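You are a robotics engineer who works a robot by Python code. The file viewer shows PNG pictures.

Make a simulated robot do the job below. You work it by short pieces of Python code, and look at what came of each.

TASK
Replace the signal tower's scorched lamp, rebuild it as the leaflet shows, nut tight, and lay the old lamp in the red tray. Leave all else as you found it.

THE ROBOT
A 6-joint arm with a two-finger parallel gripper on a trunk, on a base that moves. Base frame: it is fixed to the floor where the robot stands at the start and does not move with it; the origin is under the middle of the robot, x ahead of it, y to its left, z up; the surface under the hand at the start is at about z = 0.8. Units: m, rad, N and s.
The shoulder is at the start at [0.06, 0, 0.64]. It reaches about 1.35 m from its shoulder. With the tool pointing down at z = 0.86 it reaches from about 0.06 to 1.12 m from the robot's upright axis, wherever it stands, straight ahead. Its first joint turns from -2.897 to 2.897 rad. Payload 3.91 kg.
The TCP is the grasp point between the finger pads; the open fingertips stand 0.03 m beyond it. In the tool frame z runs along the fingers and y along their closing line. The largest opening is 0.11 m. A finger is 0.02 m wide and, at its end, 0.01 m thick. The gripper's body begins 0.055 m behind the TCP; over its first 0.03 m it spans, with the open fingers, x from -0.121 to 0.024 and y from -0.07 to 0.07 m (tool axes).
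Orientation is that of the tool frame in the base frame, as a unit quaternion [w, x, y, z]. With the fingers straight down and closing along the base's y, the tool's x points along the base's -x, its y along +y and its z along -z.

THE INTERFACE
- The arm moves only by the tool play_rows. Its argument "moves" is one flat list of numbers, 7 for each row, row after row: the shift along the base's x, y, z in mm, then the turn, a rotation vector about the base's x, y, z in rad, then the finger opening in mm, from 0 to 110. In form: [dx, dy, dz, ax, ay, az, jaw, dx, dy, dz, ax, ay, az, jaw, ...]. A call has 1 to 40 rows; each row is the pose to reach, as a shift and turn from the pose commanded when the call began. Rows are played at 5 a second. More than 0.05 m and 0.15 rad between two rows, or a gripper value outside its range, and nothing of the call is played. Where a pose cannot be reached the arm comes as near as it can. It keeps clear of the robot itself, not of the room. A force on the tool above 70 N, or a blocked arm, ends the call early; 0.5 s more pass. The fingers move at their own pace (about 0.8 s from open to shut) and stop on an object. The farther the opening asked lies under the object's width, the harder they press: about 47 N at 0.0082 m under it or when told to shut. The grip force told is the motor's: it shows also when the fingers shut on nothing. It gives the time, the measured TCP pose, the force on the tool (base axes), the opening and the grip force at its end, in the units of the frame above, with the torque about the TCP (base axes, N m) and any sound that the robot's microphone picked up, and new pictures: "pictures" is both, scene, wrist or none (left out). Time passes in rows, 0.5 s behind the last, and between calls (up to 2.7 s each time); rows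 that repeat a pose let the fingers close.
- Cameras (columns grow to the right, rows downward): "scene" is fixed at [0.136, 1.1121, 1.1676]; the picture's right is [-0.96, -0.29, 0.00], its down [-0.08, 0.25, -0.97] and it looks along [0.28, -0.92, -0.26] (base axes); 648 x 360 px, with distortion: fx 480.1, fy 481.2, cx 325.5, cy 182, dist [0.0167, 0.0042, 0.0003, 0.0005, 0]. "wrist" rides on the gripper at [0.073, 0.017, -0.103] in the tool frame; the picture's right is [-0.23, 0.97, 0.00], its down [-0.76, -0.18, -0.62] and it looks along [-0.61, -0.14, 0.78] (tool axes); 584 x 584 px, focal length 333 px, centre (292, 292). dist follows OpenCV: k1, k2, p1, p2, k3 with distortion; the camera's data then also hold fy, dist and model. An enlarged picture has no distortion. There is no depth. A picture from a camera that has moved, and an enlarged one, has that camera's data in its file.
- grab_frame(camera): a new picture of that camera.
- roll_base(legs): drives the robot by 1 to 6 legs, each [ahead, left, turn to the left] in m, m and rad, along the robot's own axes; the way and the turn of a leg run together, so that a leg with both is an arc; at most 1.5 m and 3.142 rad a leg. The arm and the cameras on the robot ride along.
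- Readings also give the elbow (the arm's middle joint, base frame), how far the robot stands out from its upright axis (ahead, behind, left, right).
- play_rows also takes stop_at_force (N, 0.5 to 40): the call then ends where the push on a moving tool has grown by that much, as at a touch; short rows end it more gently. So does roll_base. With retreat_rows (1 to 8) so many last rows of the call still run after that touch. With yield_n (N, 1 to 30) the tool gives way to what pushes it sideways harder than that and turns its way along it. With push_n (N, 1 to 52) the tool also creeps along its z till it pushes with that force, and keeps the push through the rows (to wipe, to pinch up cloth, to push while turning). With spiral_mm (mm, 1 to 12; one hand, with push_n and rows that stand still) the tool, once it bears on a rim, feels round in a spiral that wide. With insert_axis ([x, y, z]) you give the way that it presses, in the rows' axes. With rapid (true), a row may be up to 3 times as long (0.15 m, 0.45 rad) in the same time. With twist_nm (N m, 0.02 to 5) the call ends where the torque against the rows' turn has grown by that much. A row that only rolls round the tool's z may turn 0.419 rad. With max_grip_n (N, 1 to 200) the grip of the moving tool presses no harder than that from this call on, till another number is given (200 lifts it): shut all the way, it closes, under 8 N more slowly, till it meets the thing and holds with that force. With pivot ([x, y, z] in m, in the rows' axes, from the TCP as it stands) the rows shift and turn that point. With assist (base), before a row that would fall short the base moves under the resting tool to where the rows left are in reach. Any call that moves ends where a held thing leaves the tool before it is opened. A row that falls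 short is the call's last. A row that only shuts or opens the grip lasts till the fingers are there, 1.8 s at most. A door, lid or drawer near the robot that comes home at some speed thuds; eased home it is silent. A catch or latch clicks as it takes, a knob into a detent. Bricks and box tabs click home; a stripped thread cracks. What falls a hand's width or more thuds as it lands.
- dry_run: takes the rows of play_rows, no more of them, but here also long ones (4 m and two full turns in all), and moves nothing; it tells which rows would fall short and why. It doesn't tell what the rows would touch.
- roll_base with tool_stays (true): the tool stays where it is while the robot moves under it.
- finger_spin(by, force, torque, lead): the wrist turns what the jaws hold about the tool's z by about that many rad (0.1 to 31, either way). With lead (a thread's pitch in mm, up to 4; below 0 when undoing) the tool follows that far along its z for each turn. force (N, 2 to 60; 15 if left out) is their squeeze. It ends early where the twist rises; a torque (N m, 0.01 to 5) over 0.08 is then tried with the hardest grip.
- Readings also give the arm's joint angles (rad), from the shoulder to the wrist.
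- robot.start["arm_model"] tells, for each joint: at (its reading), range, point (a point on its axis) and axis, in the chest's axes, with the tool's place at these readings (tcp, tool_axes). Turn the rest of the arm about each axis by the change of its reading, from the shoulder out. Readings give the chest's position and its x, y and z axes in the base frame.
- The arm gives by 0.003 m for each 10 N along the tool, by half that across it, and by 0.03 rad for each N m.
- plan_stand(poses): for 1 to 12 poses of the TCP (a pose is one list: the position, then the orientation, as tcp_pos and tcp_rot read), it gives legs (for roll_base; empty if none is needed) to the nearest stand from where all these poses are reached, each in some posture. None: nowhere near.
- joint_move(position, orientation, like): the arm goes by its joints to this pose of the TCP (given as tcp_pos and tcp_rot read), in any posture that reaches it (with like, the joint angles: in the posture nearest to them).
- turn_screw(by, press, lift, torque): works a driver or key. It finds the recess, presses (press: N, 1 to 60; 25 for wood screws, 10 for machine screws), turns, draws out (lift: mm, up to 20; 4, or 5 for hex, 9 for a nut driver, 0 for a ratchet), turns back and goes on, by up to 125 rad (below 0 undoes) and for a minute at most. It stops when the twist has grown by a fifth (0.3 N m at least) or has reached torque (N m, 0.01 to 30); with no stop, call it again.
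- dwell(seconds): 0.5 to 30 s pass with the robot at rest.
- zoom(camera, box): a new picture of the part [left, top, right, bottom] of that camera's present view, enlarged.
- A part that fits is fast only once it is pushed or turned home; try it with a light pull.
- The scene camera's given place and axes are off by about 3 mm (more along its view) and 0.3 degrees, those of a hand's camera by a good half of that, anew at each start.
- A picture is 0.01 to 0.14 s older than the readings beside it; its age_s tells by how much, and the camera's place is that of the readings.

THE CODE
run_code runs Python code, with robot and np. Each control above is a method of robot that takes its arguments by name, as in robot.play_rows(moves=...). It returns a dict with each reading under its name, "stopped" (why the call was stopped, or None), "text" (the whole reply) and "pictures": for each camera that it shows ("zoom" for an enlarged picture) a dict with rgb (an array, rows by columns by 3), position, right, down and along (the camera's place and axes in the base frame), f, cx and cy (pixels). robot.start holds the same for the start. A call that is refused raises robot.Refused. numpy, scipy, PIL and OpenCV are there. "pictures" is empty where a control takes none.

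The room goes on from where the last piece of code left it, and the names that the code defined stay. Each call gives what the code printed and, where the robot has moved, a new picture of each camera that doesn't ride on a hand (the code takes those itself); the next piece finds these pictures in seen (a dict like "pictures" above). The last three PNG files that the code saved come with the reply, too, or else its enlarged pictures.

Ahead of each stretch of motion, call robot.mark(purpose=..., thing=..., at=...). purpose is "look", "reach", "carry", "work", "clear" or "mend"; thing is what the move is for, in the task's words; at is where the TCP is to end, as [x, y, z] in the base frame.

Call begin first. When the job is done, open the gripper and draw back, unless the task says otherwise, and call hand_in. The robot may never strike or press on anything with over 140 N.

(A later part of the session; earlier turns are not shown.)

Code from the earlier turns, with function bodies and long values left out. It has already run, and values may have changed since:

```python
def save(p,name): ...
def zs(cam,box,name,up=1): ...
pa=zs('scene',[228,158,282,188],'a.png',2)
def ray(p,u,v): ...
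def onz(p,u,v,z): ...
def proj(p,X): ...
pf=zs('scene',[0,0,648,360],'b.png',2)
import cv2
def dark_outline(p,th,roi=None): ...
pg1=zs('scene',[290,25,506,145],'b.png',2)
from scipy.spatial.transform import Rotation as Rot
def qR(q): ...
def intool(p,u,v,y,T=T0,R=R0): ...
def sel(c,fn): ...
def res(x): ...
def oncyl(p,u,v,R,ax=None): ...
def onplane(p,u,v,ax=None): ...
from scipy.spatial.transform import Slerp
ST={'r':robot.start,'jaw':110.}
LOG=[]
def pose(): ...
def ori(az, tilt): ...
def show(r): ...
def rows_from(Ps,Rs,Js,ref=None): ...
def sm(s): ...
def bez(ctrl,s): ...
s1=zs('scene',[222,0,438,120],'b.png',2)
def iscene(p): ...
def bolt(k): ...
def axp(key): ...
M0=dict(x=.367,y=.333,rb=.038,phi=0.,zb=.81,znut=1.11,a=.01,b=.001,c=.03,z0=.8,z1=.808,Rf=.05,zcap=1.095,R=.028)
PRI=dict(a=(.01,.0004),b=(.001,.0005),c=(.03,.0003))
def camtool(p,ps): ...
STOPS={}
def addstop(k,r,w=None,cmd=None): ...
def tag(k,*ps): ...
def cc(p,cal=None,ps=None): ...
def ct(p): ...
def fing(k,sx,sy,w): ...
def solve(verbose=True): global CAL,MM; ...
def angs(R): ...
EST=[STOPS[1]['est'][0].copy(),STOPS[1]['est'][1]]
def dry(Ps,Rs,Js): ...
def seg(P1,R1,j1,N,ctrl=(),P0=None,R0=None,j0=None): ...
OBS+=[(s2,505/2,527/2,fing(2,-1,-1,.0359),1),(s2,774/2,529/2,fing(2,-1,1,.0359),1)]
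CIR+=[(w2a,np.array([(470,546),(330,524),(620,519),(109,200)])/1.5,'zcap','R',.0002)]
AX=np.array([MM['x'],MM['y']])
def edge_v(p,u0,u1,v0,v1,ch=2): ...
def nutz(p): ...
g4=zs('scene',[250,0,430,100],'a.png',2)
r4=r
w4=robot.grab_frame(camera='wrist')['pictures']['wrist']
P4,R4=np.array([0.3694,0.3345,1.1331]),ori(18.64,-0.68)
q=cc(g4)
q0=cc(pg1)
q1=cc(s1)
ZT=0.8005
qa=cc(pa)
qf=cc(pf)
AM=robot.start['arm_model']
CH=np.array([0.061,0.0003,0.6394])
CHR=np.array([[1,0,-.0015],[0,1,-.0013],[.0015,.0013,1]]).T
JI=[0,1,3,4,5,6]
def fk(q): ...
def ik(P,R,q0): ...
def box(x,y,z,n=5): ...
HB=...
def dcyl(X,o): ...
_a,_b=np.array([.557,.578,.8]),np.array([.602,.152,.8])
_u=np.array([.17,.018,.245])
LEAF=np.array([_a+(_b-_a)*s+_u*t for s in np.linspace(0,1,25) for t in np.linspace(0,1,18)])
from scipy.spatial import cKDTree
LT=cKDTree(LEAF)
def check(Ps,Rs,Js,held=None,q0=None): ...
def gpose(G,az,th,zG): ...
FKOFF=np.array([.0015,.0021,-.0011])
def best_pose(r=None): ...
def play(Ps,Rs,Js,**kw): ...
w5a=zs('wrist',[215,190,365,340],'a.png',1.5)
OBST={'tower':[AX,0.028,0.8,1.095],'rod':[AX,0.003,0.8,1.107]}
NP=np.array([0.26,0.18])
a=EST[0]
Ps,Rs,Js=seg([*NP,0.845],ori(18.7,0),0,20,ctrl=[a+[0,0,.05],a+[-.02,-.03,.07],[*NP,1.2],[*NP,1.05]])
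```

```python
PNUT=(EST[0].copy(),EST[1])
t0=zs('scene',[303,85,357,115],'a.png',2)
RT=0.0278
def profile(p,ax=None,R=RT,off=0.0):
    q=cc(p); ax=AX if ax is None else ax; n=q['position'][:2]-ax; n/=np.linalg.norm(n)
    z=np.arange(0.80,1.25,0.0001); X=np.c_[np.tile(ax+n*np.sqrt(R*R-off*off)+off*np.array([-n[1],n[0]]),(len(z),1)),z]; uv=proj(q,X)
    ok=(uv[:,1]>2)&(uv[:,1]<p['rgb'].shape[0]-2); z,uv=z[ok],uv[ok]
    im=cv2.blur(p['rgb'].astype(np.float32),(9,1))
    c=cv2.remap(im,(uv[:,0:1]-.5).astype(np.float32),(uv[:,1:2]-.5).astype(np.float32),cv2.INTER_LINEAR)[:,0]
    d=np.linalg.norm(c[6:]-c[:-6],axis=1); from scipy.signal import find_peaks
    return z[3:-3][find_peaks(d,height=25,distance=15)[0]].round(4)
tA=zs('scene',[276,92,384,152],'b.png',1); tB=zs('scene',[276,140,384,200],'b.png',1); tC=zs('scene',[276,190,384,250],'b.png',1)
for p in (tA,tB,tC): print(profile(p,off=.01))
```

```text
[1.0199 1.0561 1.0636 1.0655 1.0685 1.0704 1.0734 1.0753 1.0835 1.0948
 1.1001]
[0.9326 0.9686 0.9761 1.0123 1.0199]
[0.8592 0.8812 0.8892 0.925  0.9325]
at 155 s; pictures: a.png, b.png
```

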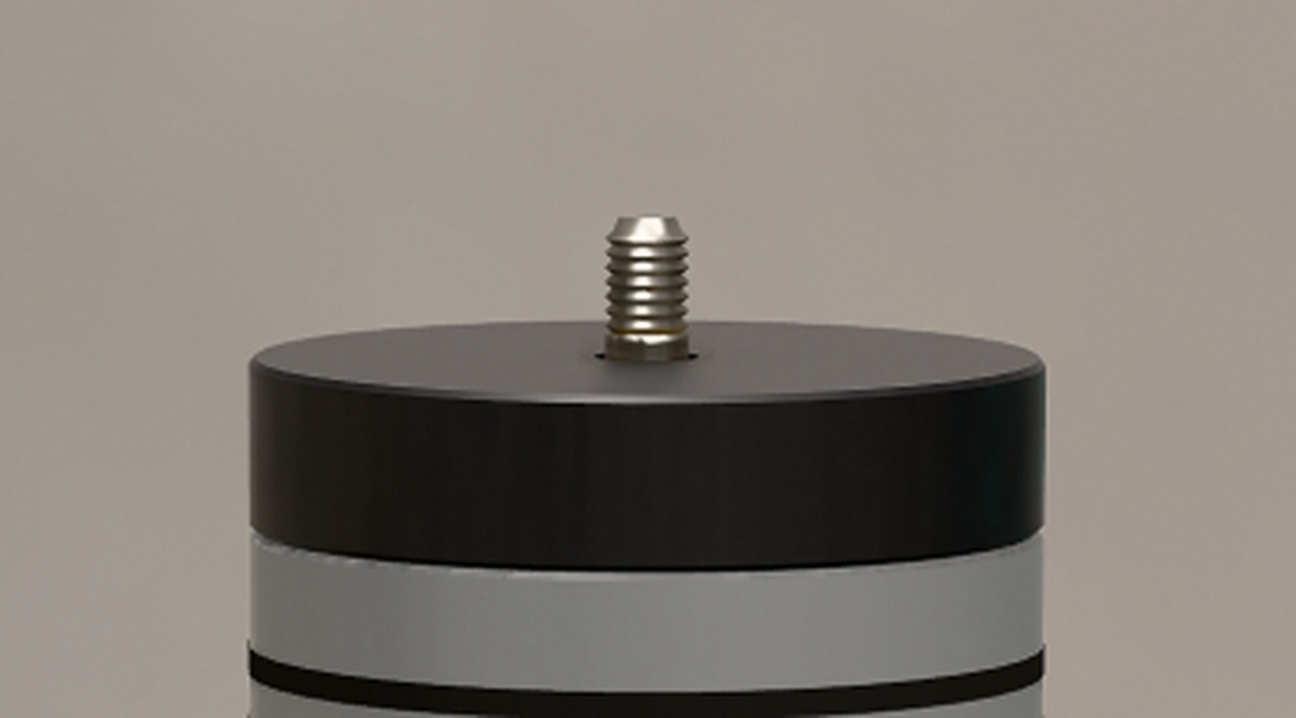

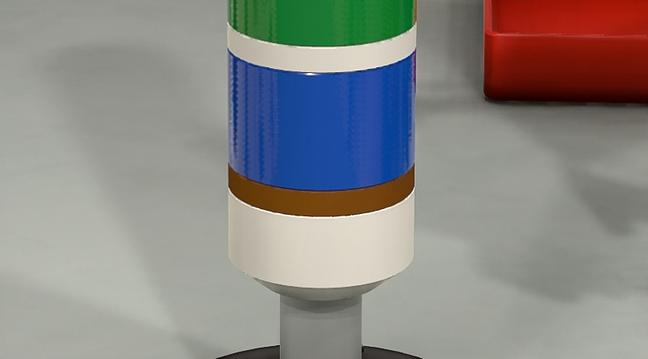

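```python
def blob(p,u,v,rad=9,th=200):
    g=p['rgb'].astype(float).min(2)[v-rad:v+rad+1,u-rad:u+rad+1]; w=np.clip((g-110)/(th-110),0,1); yy,xx=np.mgrid[-rad:rad+1,-rad:rad+1]
    return u+.5+(w*xx).sum()/w.sum(),v+.5+(w*yy).sum()/w.sum()
bl=[blob(w4,293,64,7),blob(w4,256,106,6),blob(w4,327,107,5)]; print(bl)
OBS+=[(w4,*bl[0],bolt(0),.4),(w4,*bl[1],bolt(1),.4),(w4,*bl[2],bolt(3),.6)]
for k,rr in ((0,robot.start),(1,LOG[0]),(2,LOG[1]),(4,r4)):
    p,R,_=fk(rr['joint angles']); STOPS[k]['ms'].append((p+FKOFF,R,.0006,.001))
addstop(5,LOG[5]); p,R,_=fk(LOG[5]['joint angles']); STOPS[5]['ms'].append((p+FKOFF,R,.0006,.001)); tag(5,w5a)
CIR+=[(w5a,np.array([(118,170),(790,150),(150,8),(752,10)])/1.5,'zcap','R',.0003)]
OBS+=[(t0,648/2,357/2,axp('zcap'),1.5)]
for p,zs_ in ((tA,((1.0199,1.020),(1.0561,1.056))),(tB,((.9686,.968),(.9761,.976))),(tC,((.8812,.880),(.8892,.888)))):
    q=cc(p); n=q['position'][:2]-AX; n/=np.linalg.norm(n)
    for zm,zt in zs_:
        u,v=proj(q,np.r_[AX+n*RT,zm]); OBS.append((p,u,v,(lambda zt,n:lambda m:np.r_[np.array([m['x'],m['y']])+n*m['R'],m['z0']+(zt-.8)*m['sc']])(zt,n),1.2))
M0['sc']=1.; PRI.update(sc=(1,.003),R=(.028,.0002),Rf=(.05,.0003),rb=(.04,.0003),z0=(.8002,.0006))
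solve()
```

```text
[(np.float64(293.2050497322112), np.float64(64.36176995664371)), (np.float64(256.65784513899797), np.float64(106.07436783414481)), (np.float64(327.4037049126816), np.float64(107.82772972090746))]
{'scene': array([-0.005 , -0.0042, -0.0049,  0.0006, -0.0004, -0.0015]), 'wrist': array([ 0.001 , -0.0002,  0.0008, -0.002 ,  0.0025, -0.0032])}
{'x': (0.3701, 0.0003), 'y': (0.3341, 0.0003), 'rb': (0.0399, 0.0001), 'phi': (0.0751, 0.0031), 'zb': (0.8121, 0.0005), 'znut': (1.1126, 0.0004), 'a': (0.0096, 0.0001), 'b': (0.0007, 0.0001), 'c': (0.03, 0.0003), 'z0': (0.8002, 0.0005), 'z1': (0.8077, 0.0006), 'Rf': (0.0498, 0.0002), 'zcap': (1.095, 0.0004), 'R': (0.0278, 0.0001), 'sc': (0.9978, 0.0018)}
[ 0.4 -0.1 -0.  -0.2 -0.1  0.6  0.2  0.3  0.1  0.6 -0.5 -0.4 -0.3 -0.4
  0.4  0.1  0.1 -0.   0.4  0.1  0.2 -0.9  0.2  0.1  0.3  0.3 -0.1 -0.7
 -0.3 -0.7 -0.4  0.2 -1.5 -0.1  0.6 -0.2 -1.1 -0.3 -0.2  0.4 -0.4 -0.7
 -0.  -0.4  0.5  1.7 -0.3 -0.7 -0.3  0.  -0.2 -0.3  0.4  0.1  0.4  0.1
  0.2  0.4  0.  -0.8  0.   0.4  0.   0.3  0.  -1.   0.   0.6  0.   0.7]
0 [0.2173 0.5523 1.0498] [-1.7997e+02 -1.0000e-02  2.0000e-02] [array([-0. ,  0.7, -0.3]), array([ 1.4, -0.2,  0.7]), array([-0.5, -0.3,  0.8]), array([ 0.2, -0.4, -0.6])]
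1 [0.3636 0.335  1.1857] [-7.517e+01  5.000e-02  3.400e-01] [array([ 0.6,  0.3, -0. ]), array([-0.5, -0.3, -0. ]), array([ 0.9, -0. ,  0.4]), array([-0.6,  0. , -0.4])]
2 [0.3708 0.3345 1.1274] [-75.2    0.15  -0.44] [array([-0. ,  0.1, -0.8]), array([ 0.1, -0.4,  0.4]), array([-0.5, -0.6,  0.6]), array([-0.4,  0. ,  0.5])]
4 [0.37   0.3343 1.1327] [18.57 -0.65 -0.14] [array([-0.9,  0.8,  0.5]), array([ 0.5, -1.2, -0.4]), array([-0. ,  0.5, -0. ])]
5 [0.3696 0.3343 1.1391] [18.65 -0.67  0.  ] [array([ 0. ,  0.3, -0.2]), array([ 0.8,  0.3, -0.2])]
at 155 s; pictures: none, as the robot has not moved
```

```python
AX=np.array([MM['x'],MM['y']]); ZT=0.8002
def hv(az): return np.array([np.cos(np.radians(az)),np.sin(np.radians(az)),0])
def cat(*ss): return [sum((list(s[i]) for s in ss),[]) for i in range(3)]
def hold(P,R,j,n): return [np.array(P)]*n,[R]*n,[j]*n
OBST={'tower':[AX,0.028,0.8,1.095],'rod':[AX,0.003,0.8,1.105],'nut':[PNUT[0][:2],.013,.8,.818]}
AZ,TH,ZG=18,41,.026
PG1,RG=gpose([*AX,1.0057],AZ,TH,ZG)
a=EST[0].copy()
o=hold(a,EST[1],42,3)
N=22; ss=sm(np.arange(1,N+1)/N); sl=Slerp([0,1],Rot.concatenate([EST[1],RG]))
Ps=[bez([a,a+[0,0,.10],PG1-.13*hv(AZ)+[0,0,.01],PG1-.10*hv(AZ),PG1-.06*hv(AZ),PG1],s) for s in ss]
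Rs=[sl(sm((s-.04)/.7)) for s in ss]; Js=[42+(76-42)*sm((s-.05)/.5) for s in ss]
check(Ps,Rs,Js); dry(Ps,Rs,Js)
robot.mark(purpose='clear',thing='nut',at=(a+[0,0,.03]).round(4).tolist())
r=play(*o)
robot.mark(purpose='reach',thing='orange lens with the parts above it',at=PG1.round(4).tolist())
r=play(Ps,Rs,Js,pictures='wrist')
w6=r['pictures']['wrist']; save(w6,'a.png')
s6=zs('scene',[250,70,430,170],'b.png',2)
s6b=zs('scene',[276,115,384,175],'c.png',2)
```

```text
near: [(('fing', 'table'), 6, 0), (('rail', 'tower'), 6, 21), (('fing', 'nut'), 7, 1), (('fing', 'tower'), 10, 20), (('rail', 'rod'), 31, 21), (('fing', 'rod'), 35, 20), (('side', 'tower'), 44, 21), (('cam', 'rod'), 49, 21)]
q range [-1.22 -0.58  2.13 -0.61  0.97 -2.74] [-0.73 -0.45  2.43  0.    1.34 -2.07] max step 0.1 row mm 26.2
every row is in reach
t 156.3 tcp [0.2601 0.1793 0.8339] az 18.75 tilt 0.24 roll -0.08 F [0.2, 0.7, 0.2] T [0.0, -0.03, 0.03] w 0.0426 g 0.1 stopped None
  q [-0.735, -0.541, 0.0, 2.44, 0.0, 1.237, -2.733]
   ['mean force: [-0.29, 0.23, -0.22]', "joints allow a turn about the tool's z of: [5.76, -0.175]"]
  best [0.2606 0.1806 0.8335] [18.72  0.28 -0.13] best-est mm [-0.8  0.2  0.5]
t 161.2 tcp [0.3525 0.3275 1.0258] az 17.79 tilt 41.14 roll -0.06 F [-1.0, -0.2, 0.1] T [-0.01, 0.0, 0.02] w 0.0753 g 0.1 stopped None
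  q [-1.052, -0.454, 0.0, 2.131, -0.567, 0.976, -2.194]
   ["joints allow a turn about the tool's z of: [5.061, -0.698]"]
  best [0.3535 0.3285 1.0256] [1.778e+01 4.108e+01 1.000e-02] best-est mm [-0.4 -0.3  0.2]
at 161 s; pictures: scene, a.png, b.png, c.png
```

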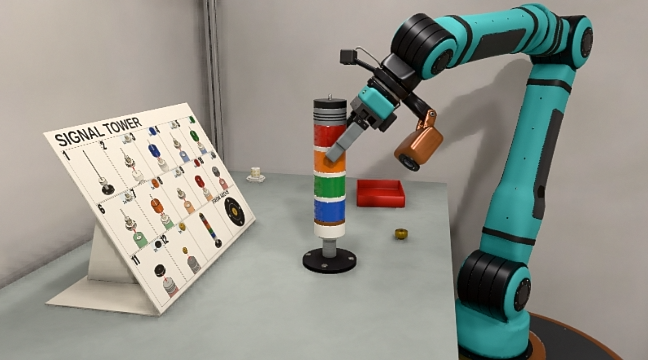

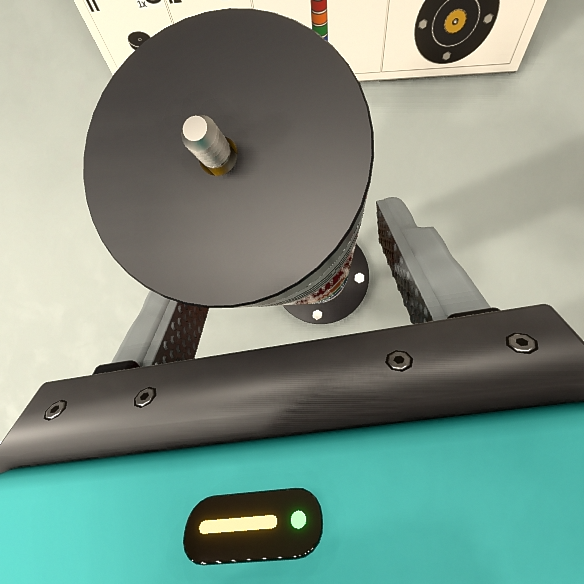

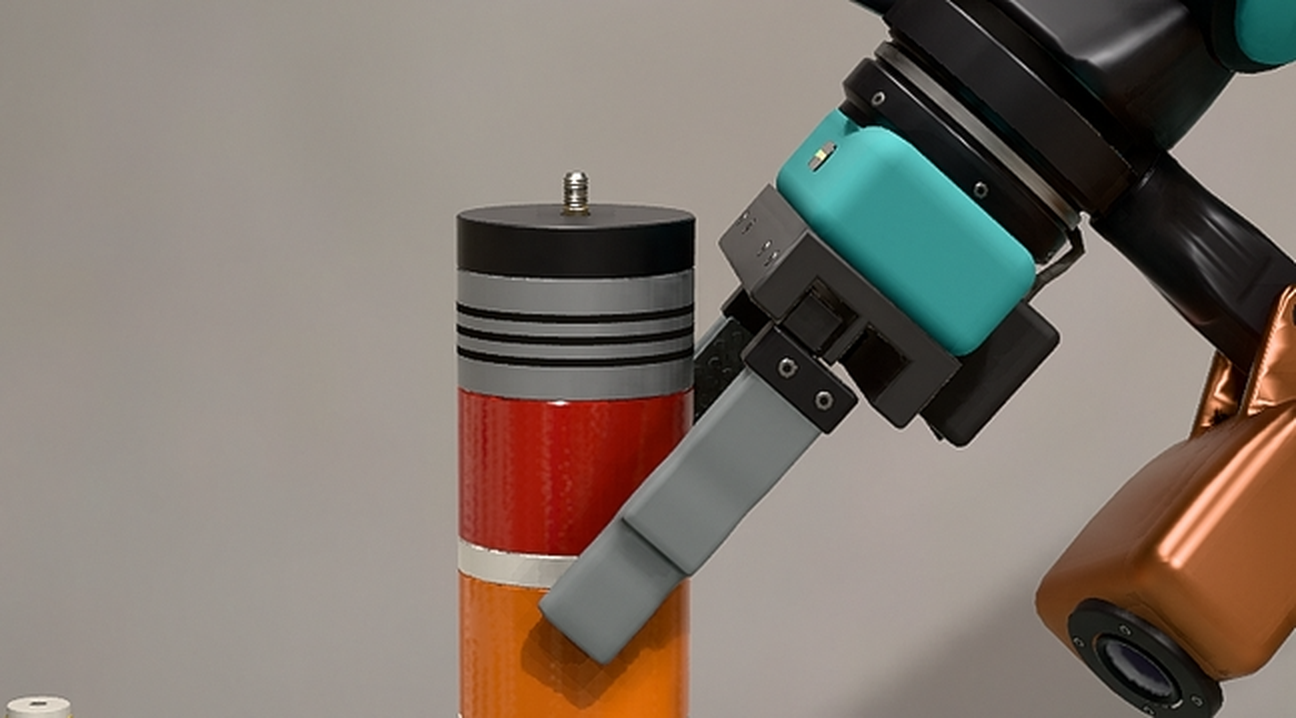

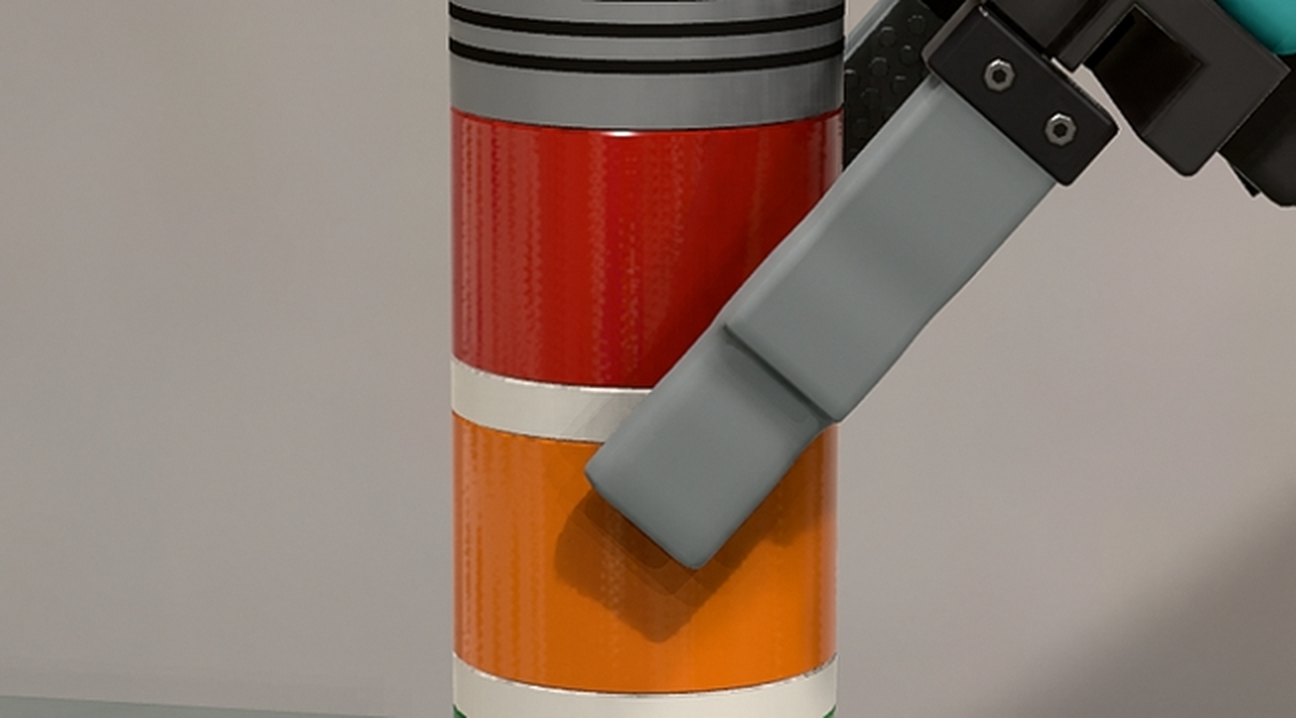

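```python
def addstop2(k,r,w=None,cmd=None):
    addstop(k,r,w,cmd); p,R,_=fk(r['joint angles']); STOPS[k]['ms'].append((p+FKOFF,R,.0006,.001))
addstop2(6,r,w6,tuple(EST)); tag(6,w6)
def tipblob(p,u,v,rad,th):
    g=p['rgb'].astype(float).min(2); m=(g>th).astype(np.uint8); n,lab,st,cen=cv2.connectedComponentsWithStats(m); i=lab[v,u]; return cen[i]+.5,st[i]
w6a=zs('wrist',[165,100,263,198],'a.png',1.5); w6b=zs('wrist',[290,245,388,343],'b.png',1.5); tag(6,w6a,w6b)
print(blob(w6,318,314,7),blob(w6,359,277,7))
```

```text
(np.float64(317.33872487437185), np.float64(314.77481155778895)) (np.float64(359.46089219330855), np.float64(277.98773234200746))
at 161 s; pictures: a.png, b.png
```

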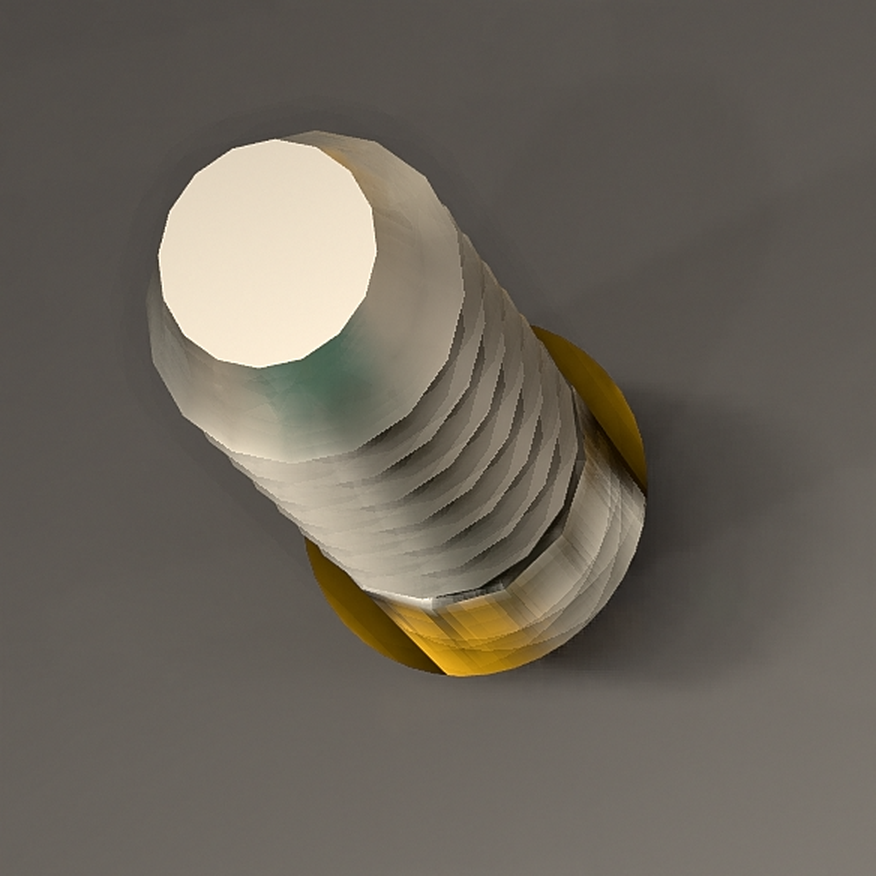

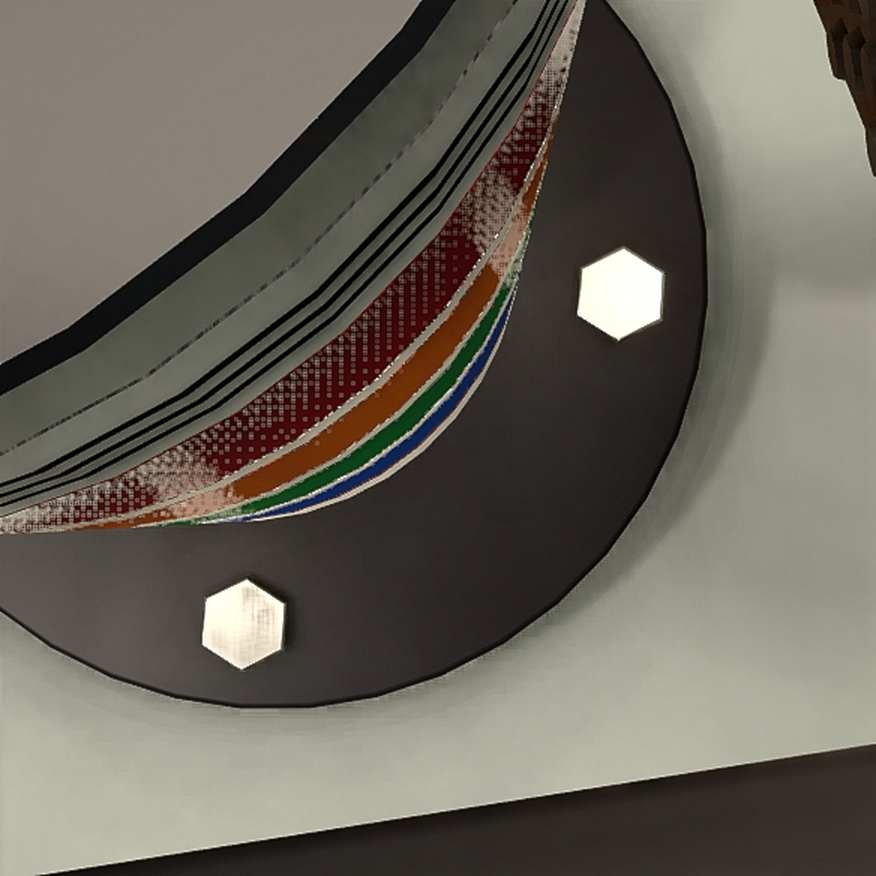

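```python
M0['ztip']=1.105
OBS+=[(w6a,268/1.5,253/1.5,axp('ztip'),3),(t0,648/2,217.5/2,axp('ztip'),1.5),(w6a,475/1.5,497/1.5,axp('zcap'),6),(w6b,245/1.5,623/1.5,bolt(2),1.5),(w6b,621/1.5,293/1.5,bolt(3),1.5),(w6,376.5,200.5,fing(6,1,1,.0753),1)]
CIR+=[(w6,np.array([(83.5,172),(240,8.5),(222,306.5),(130,55),(120,262)]),'zcap','R',.0003)]
solve()
AX=np.array([MM['x'],MM['y']])
def axis_in_tool(P,R,z):
    return R.inv().apply(np.r_[AX,z]-P)
print('G in tool',axis_in_tool(*STOPS[6]['est'],1.0057))
```

```text
{'scene': array([-0.005 , -0.0041, -0.0048,  0.0006, -0.0005, -0.0015]), 'wrist': array([ 0.0012, -0.0001,  0.0003, -0.0022,  0.0021, -0.003 ])}
{'x': (0.3703, 0.0002), 'y': (0.3341, 0.0002), 'rb': (0.04, 0.0001), 'phi': (0.0749, 0.0028), 'zb': (0.8121, 0.0005), 'znut': (1.1125, 0.0004), 'a': (0.0096, 0.0001), 'b': (0.0008, 0.0001), 'c': (0.0299, 0.0003), 'z0': (0.8002, 0.0005), 'z1': (0.8076, 0.0005), 'Rf': (0.0498, 0.0002), 'zcap': (1.0949, 0.0004), 'R': (0.0278, 0.0001), 'sc': (0.9976, 0.0017), 'ztip': (1.1047, 0.0004)}
[ 0.4 -0.1 -0.1 -0.2 -0.1  0.6  0.3  0.4  0.1  0.6 -0.5 -0.2 -0.4 -0.3
  0.3  0.3  0.   0.   0.3  0.1  0.2 -0.9  0.1  0.1  0.7  0.3  0.1 -0.7
 -0.5 -0.8 -0.5  0.2 -1.6 -0.1  0.8 -0.2 -1.  -0.4 -0.4  0.5 -0.5 -0.7
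 -0.  -0.5  0.4  1.6 -0.5 -0.7  0.1  0.  -0.2 -0.3  0.4  0.1  0.4  0.
  0.1  0.6 -0.  -0.8 -0.   0.4  0.   0.3  0.  -1.   0.   0.5  0.   0.6
  0.4 -0.   0.3 -0.5  0.4  0.3 -0.3  0.2 -0.1 -0.1 -0.4  0.3]
0 [0.2174 0.5525 1.0497] [-1.7996e+02 -1.0000e-02  4.0000e-02] [array([-0.1,  0.5, -0.2]), array([ 1.3, -0.4,  0.8]), array([-0.6, -0.5,  0.9]), array([ 0.1, -0.6, -0.5])]
1 [0.3637 0.335  1.1856] [-7.517e+01  4.000e-02  3.400e-01] [array([0.5, 0.3, 0.1]), array([-0.6, -0.3,  0.1]), array([ 0.8, -0. ,  0.5]), array([-0.8, -0. , -0.2])]
2 [0.371  0.3344 1.1272] [-75.2    0.15  -0.44] [array([-0.2,  0.2, -0.6]), array([-0. , -0.4,  0.6]), array([-0.6, -0.5,  0.8]), array([-0.5,  0.1,  0.6])]
4 [0.3701 0.3343 1.1327] [18.57 -0.64 -0.14] [array([-1. ,  0.8,  0.5]), array([ 0.4, -1.2, -0.4]), array([-0.1,  0.5, -0. ])]
5 [0.3696 0.3343 1.139 ] [18.65 -0.67  0.  ] [array([ 0. ,  0.3, -0.1]), array([ 0.8,  0.3, -0.2])]
6 [0.3535 0.3282 1.0263] [1.782e+01 4.108e+01 2.000e-02] [array([-1. , -0.7, -0.5]), array([ 1.9, -0.6,  1. ]), array([ 0.4,  0.6, -1. ]), array([ 0.4,  0.6, -0.8])]
G in tool [-0.00012698 -0.00048447  0.0272342 ]
at 161 s; pictures: none, as the robot has not moved
```

```python
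d=PG1-STOPS[6]['est'][0]+np.r_[AX-(PG1+RG.apply([0,0,ZG]))[:2],0]; print(d)
PG1=EST[0]+d
r=play([EST[0]+d*.5]+[PG1]*6,[RG]*7,[0]*7,max_grip_n=25,pictures='wrist')
w7=r['pictures']['wrist']; save(w7,'a.png')
s7=zs('scene',[276,115,384,175],'c.png',2)
```

```text
[ 0.00057928  0.000626   -0.00098995]
t 163.7 tcp [0.3524 0.3278 1.0259] az 17.85 tilt 41.23 roll 0.06 F [1.4, -0.8, 2.8] T [-0.09, -0.06, 0.04] w 0.0544 g 22.5 stopped None
  q [-1.056, -0.454, 0.0, 2.131, -0.572, 0.974, -2.19]
   ['mean force: [1.28, -0.47, 2.83]', "joints allow a turn about the tool's z of: [5.061, -0.698]"]
  best [0.3531 0.3295 1.026 ] [17.89 41.28  0.05] best-est mm [-1.4  0.1  1.7]
at 164 s; pictures: scene, a.png, c.png
```

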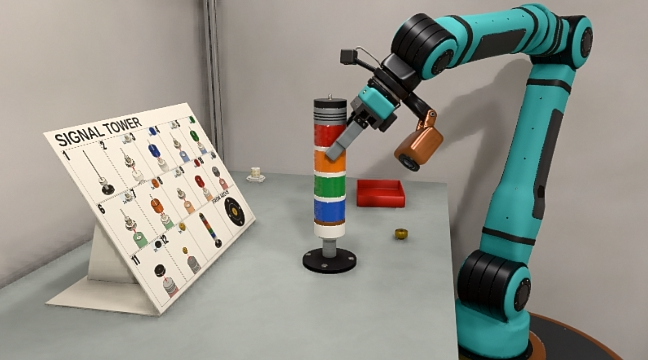

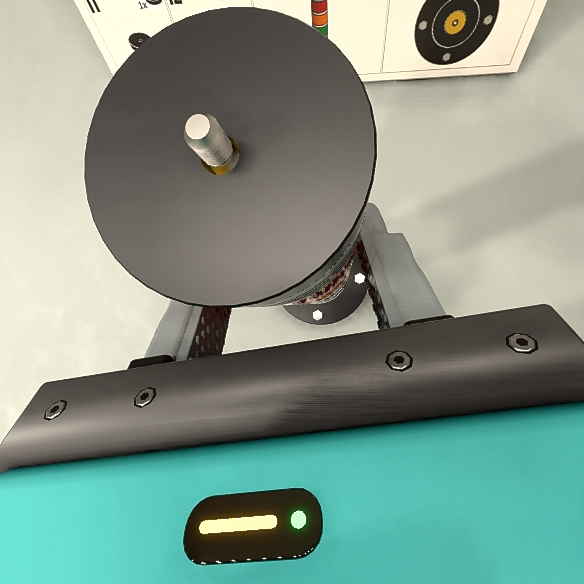

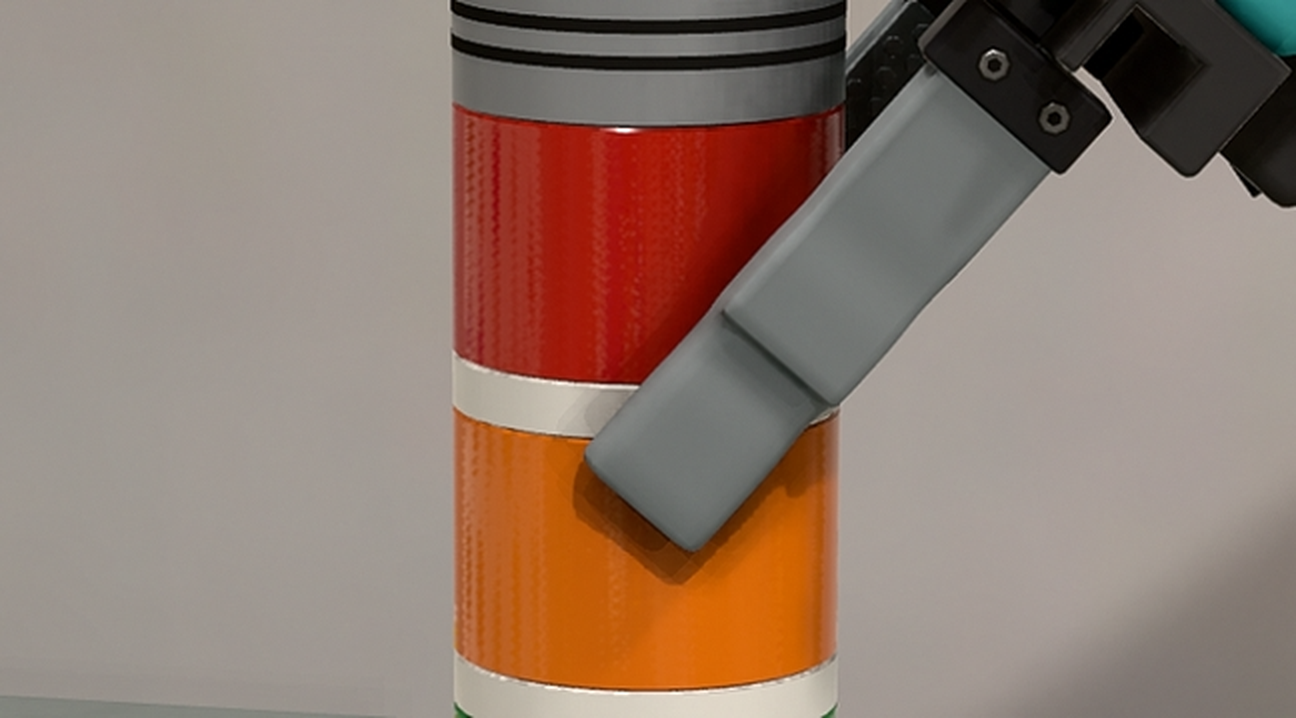

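```python
def vline(z1,N,P0=None,xy=None,R=None,j=0):
    P0=EST[0].copy() if P0 is None else P0; P1=np.r_[P0[:2] if xy is None else xy,z1]
    return seg(P1,EST[1] if R is None else R,j,N,P0=P0,j0=j)
G1_pick=(best_pose(),tuple(EST))
robot.mark(purpose='carry',thing='upper stack: orange lens, lamp, red lens, buzzer, cap',at=gpose([.42,.5,.830],AZ,TH,ZG)[0].round(4).tolist())
r=play(*vline(EST[0][2]+.017,6),stop_at_force=10,pictures='wrist')
w8=r['pictures']['wrist']; save(w8,'a.png')
s8=zs('scene',[250,80,430,180],'c.png',2)
```

```text
t 165.4 tcp [0.3528 0.3293 1.0412] az 17.93 tilt 41.13 roll -0.02 F [-0.7, -1.9, -0.9] T [-0.01, 0.01, -0.05] w 0.0544 g 22.7 stopped None
  q [-1.054, -0.452, 0.0, 2.1, -0.557, 1.0, -2.21]
   ["joints allow a turn about the tool's z of: [5.236, -0.698]"]
  best [0.3536 0.3303 1.0417] [ 1.778e+01  4.110e+01 -4.000e-02] best-est mm [-0.9  0.8  0.4]
at 165 s; pictures: scene, a.png, c.png
```

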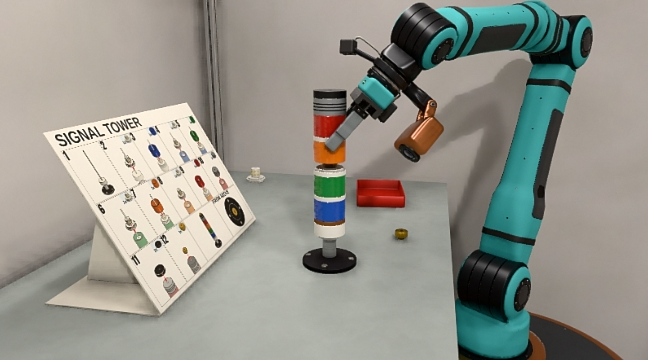

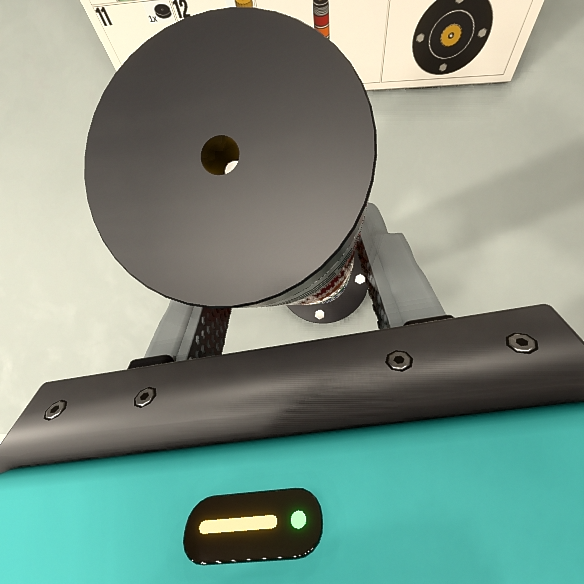

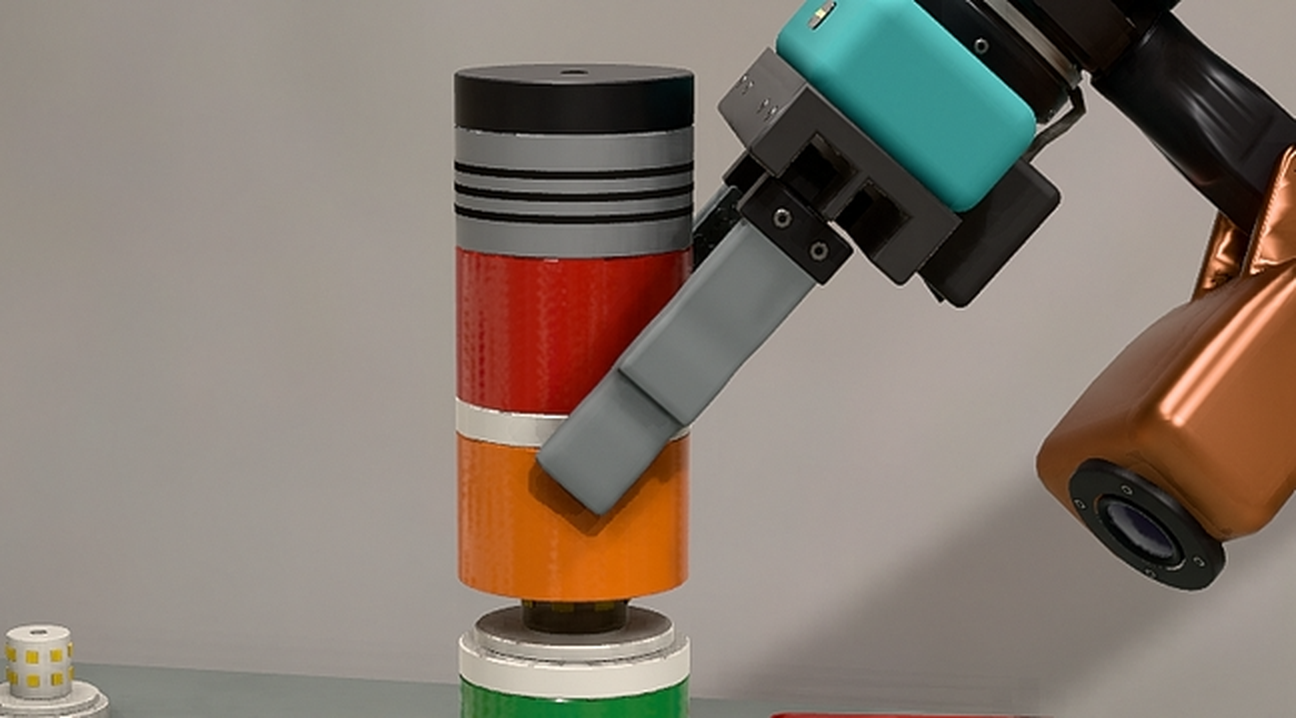

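```python
P0=EST[0].copy(); xy=P0[:2]+[-.0002,-.0009]
N=24; ss=np.interp(np.arange(1,N+1),[0,1,2,N],[0,.02,.055,1])
Ps=[np.r_[P0[:2]+(xy-P0[:2])*min(1,s*8),P0[2]+(1.163-P0[2])*s] for s in ss]
r=play(Ps,[RG]*N,[0]*N,stop_at_force=10,pictures='wrist')
w9=r['pictures']['wrist']; save(w9,'a.png'); r9=r
s9=zs('scene',[230,0,446,120],'b.png',2)
s9b=zs('scene',[276,135,384,195],'c.png',2)
```

```text
t 171.0 tcp [0.3538 0.3292 1.1637] az 17.93 tilt 41.13 roll -0.02 F [0.5, -0.2, -1.4] T [0.0, 0.0, 0.02] w 0.0544 g 23.3 stopped None
  q [-1.052, -0.429, 0.0, 1.862, -0.499, 1.183, -2.334]
   ["joints allow a turn about the tool's z of: [5.236, -0.524]"]
  best [0.354  0.3298 1.1639] [17.77 41.13 -0.1 ] best-est mm [-0.2  1.2  0.9]
at 171 s; pictures: scene, a.png, b.png, c.png
```

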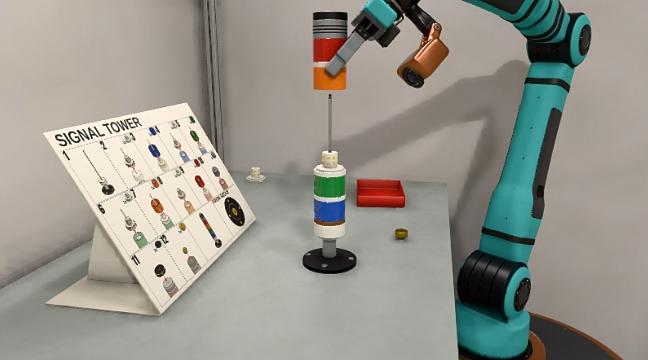

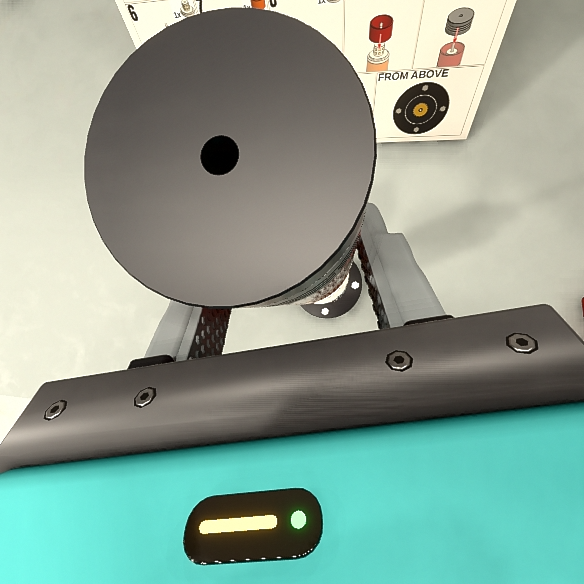

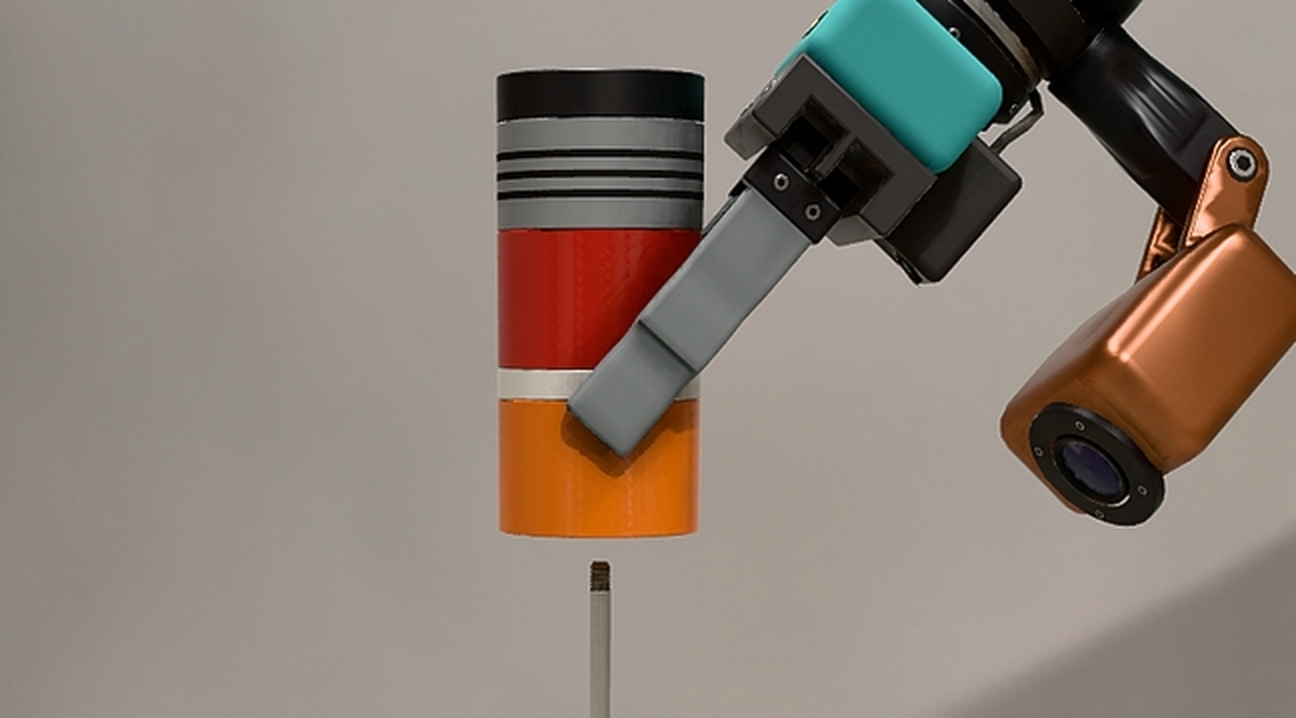

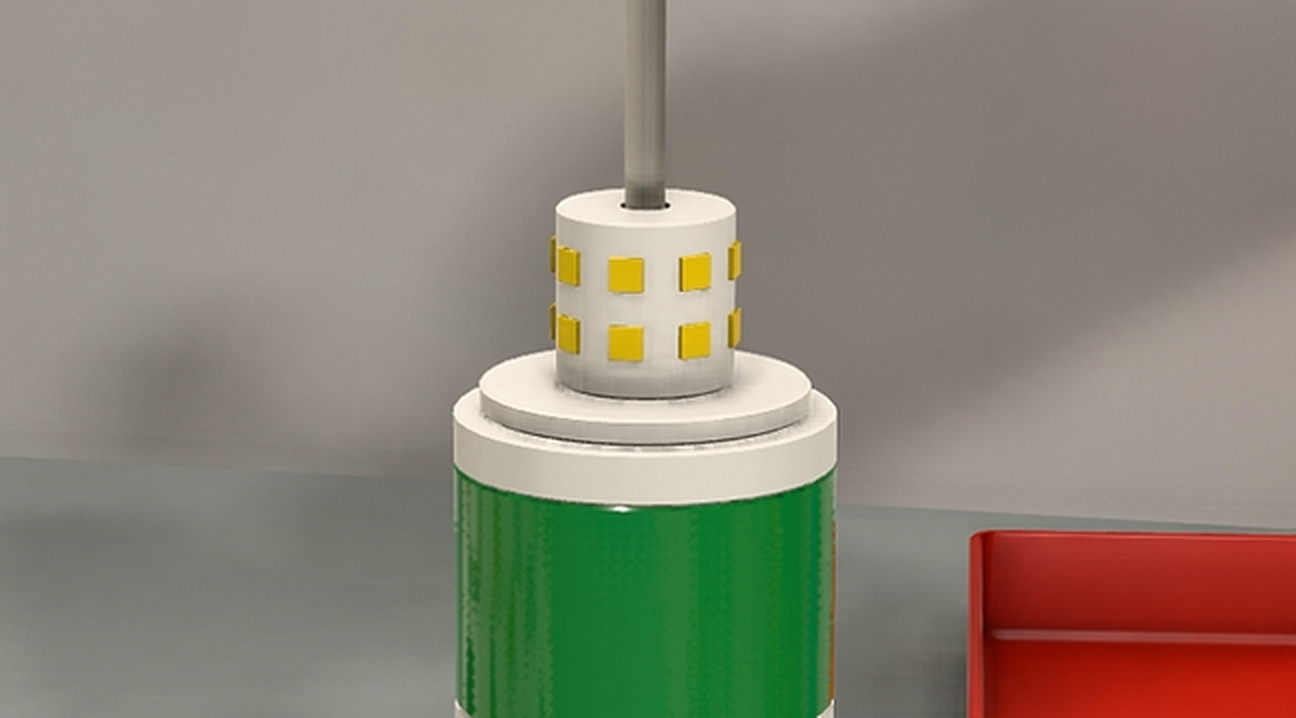

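```python
OBST={'tower':[AX,0.028,0.8,.98],'col':[AX,0.014,0.8,1.006],'rod':[AX,0.003,0.8,1.105],'nut':[PNUT[0][:2],.013,.8,.818]}
G1_exit=(best_pose(),tuple(EST))
a=EST[0].copy(); PK1=np.array([.42,.50]); pk=np.r_[a[:2]+PK1-AX,0.860]
Ps,Rs,Js=seg(pk,RG,0,26,ctrl=[a+[0,0.01,.025],np.r_[pk[:2],1.21],np.r_[pk[:2],1.05]])
check(Ps,Rs,Js,held=(.028,)); print((np.array(Ps[:10])-a).round(3)); print('acc',np.abs(np.diff(np.vstack([a,a,Ps,pk]),2,axis=0)).max(0)/.04)
r=play(Ps,Rs,Js)
k1=zs('scene',[190,190,406,310],'b.png',2)
```

```text
near: [(('orange', 'table'), 14, 25), (('fing', 'table'), 31, 25), (('fing', 'rod'), 39, 0)]
q range [-1.13 -0.43  1.76 -0.82  0.71 -2.34] [-1.05 -0.08  2.15 -0.5   1.2  -1.79] max step 0.04 row mm 29.7
[[0.    0.    0.   ]
 [0.    0.001 0.002]
 [0.    0.003 0.004]
 [0.001 0.006 0.006]
 [0.002 0.011 0.009]
 [0.005 0.019 0.012]
 [0.007 0.029 0.014]
 [0.011 0.041 0.014]
 [0.015 0.055 0.013]
 [0.02  0.071 0.009]]
acc [0.01988689 0.06166727 0.1544893 ]
t 177.2 tcp [0.4031 0.4931 0.8596] az 18.19 tilt 41.39 roll -0.01 F [0.2, -1.1, -1.3] T [-0.01, 0.02, -0.03] w 0.0544 g 22.9 stopped None
  q [-1.131, -0.091, 0.0, 2.154, -0.827, 0.714, -1.784]
   ["joints allow a turn about the tool's z of: [4.712, -1.222]"]
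  best [0.4024 0.4928 0.8618] [18.13 41.52 -0.06] best-est mm [-1.6 -1.6  1.8]
at 177 s; pictures: scene, b.png
```

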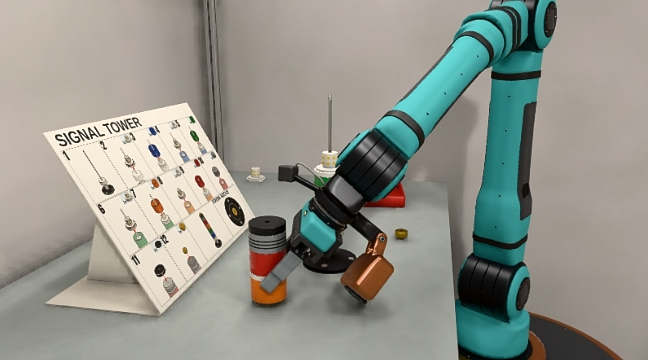

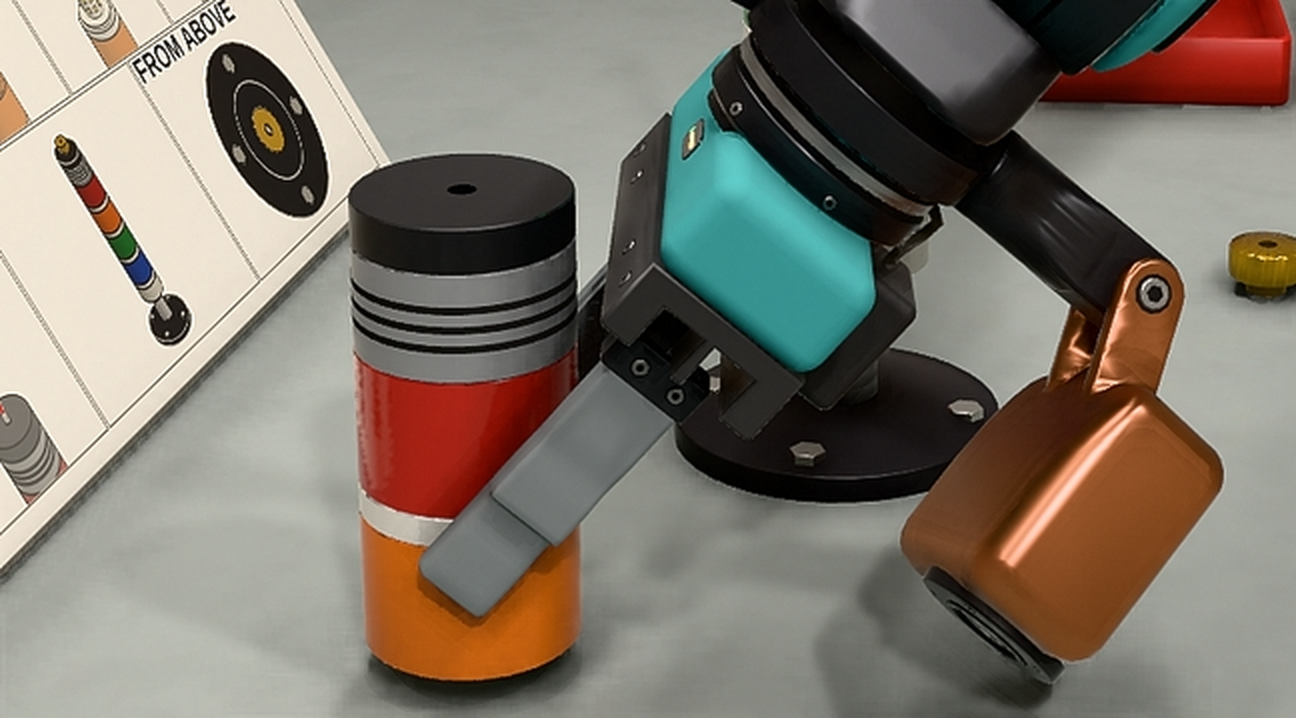

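```python
r=play(*vline(0.846,7,R=ori(18,40.75)),stop_at_force=3,pictures='wrist')
w10=r['pictures']['wrist']
k2=zs('scene',[235,255,397,345],'b.png',2)
```

```text
t 179.1 tcp [0.4019 0.4942 0.8502] az 18.32 tilt 40.79 roll 0.04 F [-0.5, -0.4, -0.3] T [0.02, 0.01, 0.0] w 0.0544 g 22.3 stopped stopped in row 7: the force on the tool changed by as much as was asked; the commanded pose now lies on the row's line, as far along as the tool got
  q [-1.127, -0.08, 0.0, 2.162, -0.826, 0.703, -1.78]
   ["joints allow a turn about the tool's z of: [4.712, -1.222]", "stopped in row 7: the force on the tool changed by as much as was asked; the commanded pose now lies on the row's line, as far along as the tool got"]
  best [0.403  0.4933 0.8512] [18.24 40.89  0.05] best-est mm [0. 0. 0.]
at 179 s; pictures: scene, b.png
```

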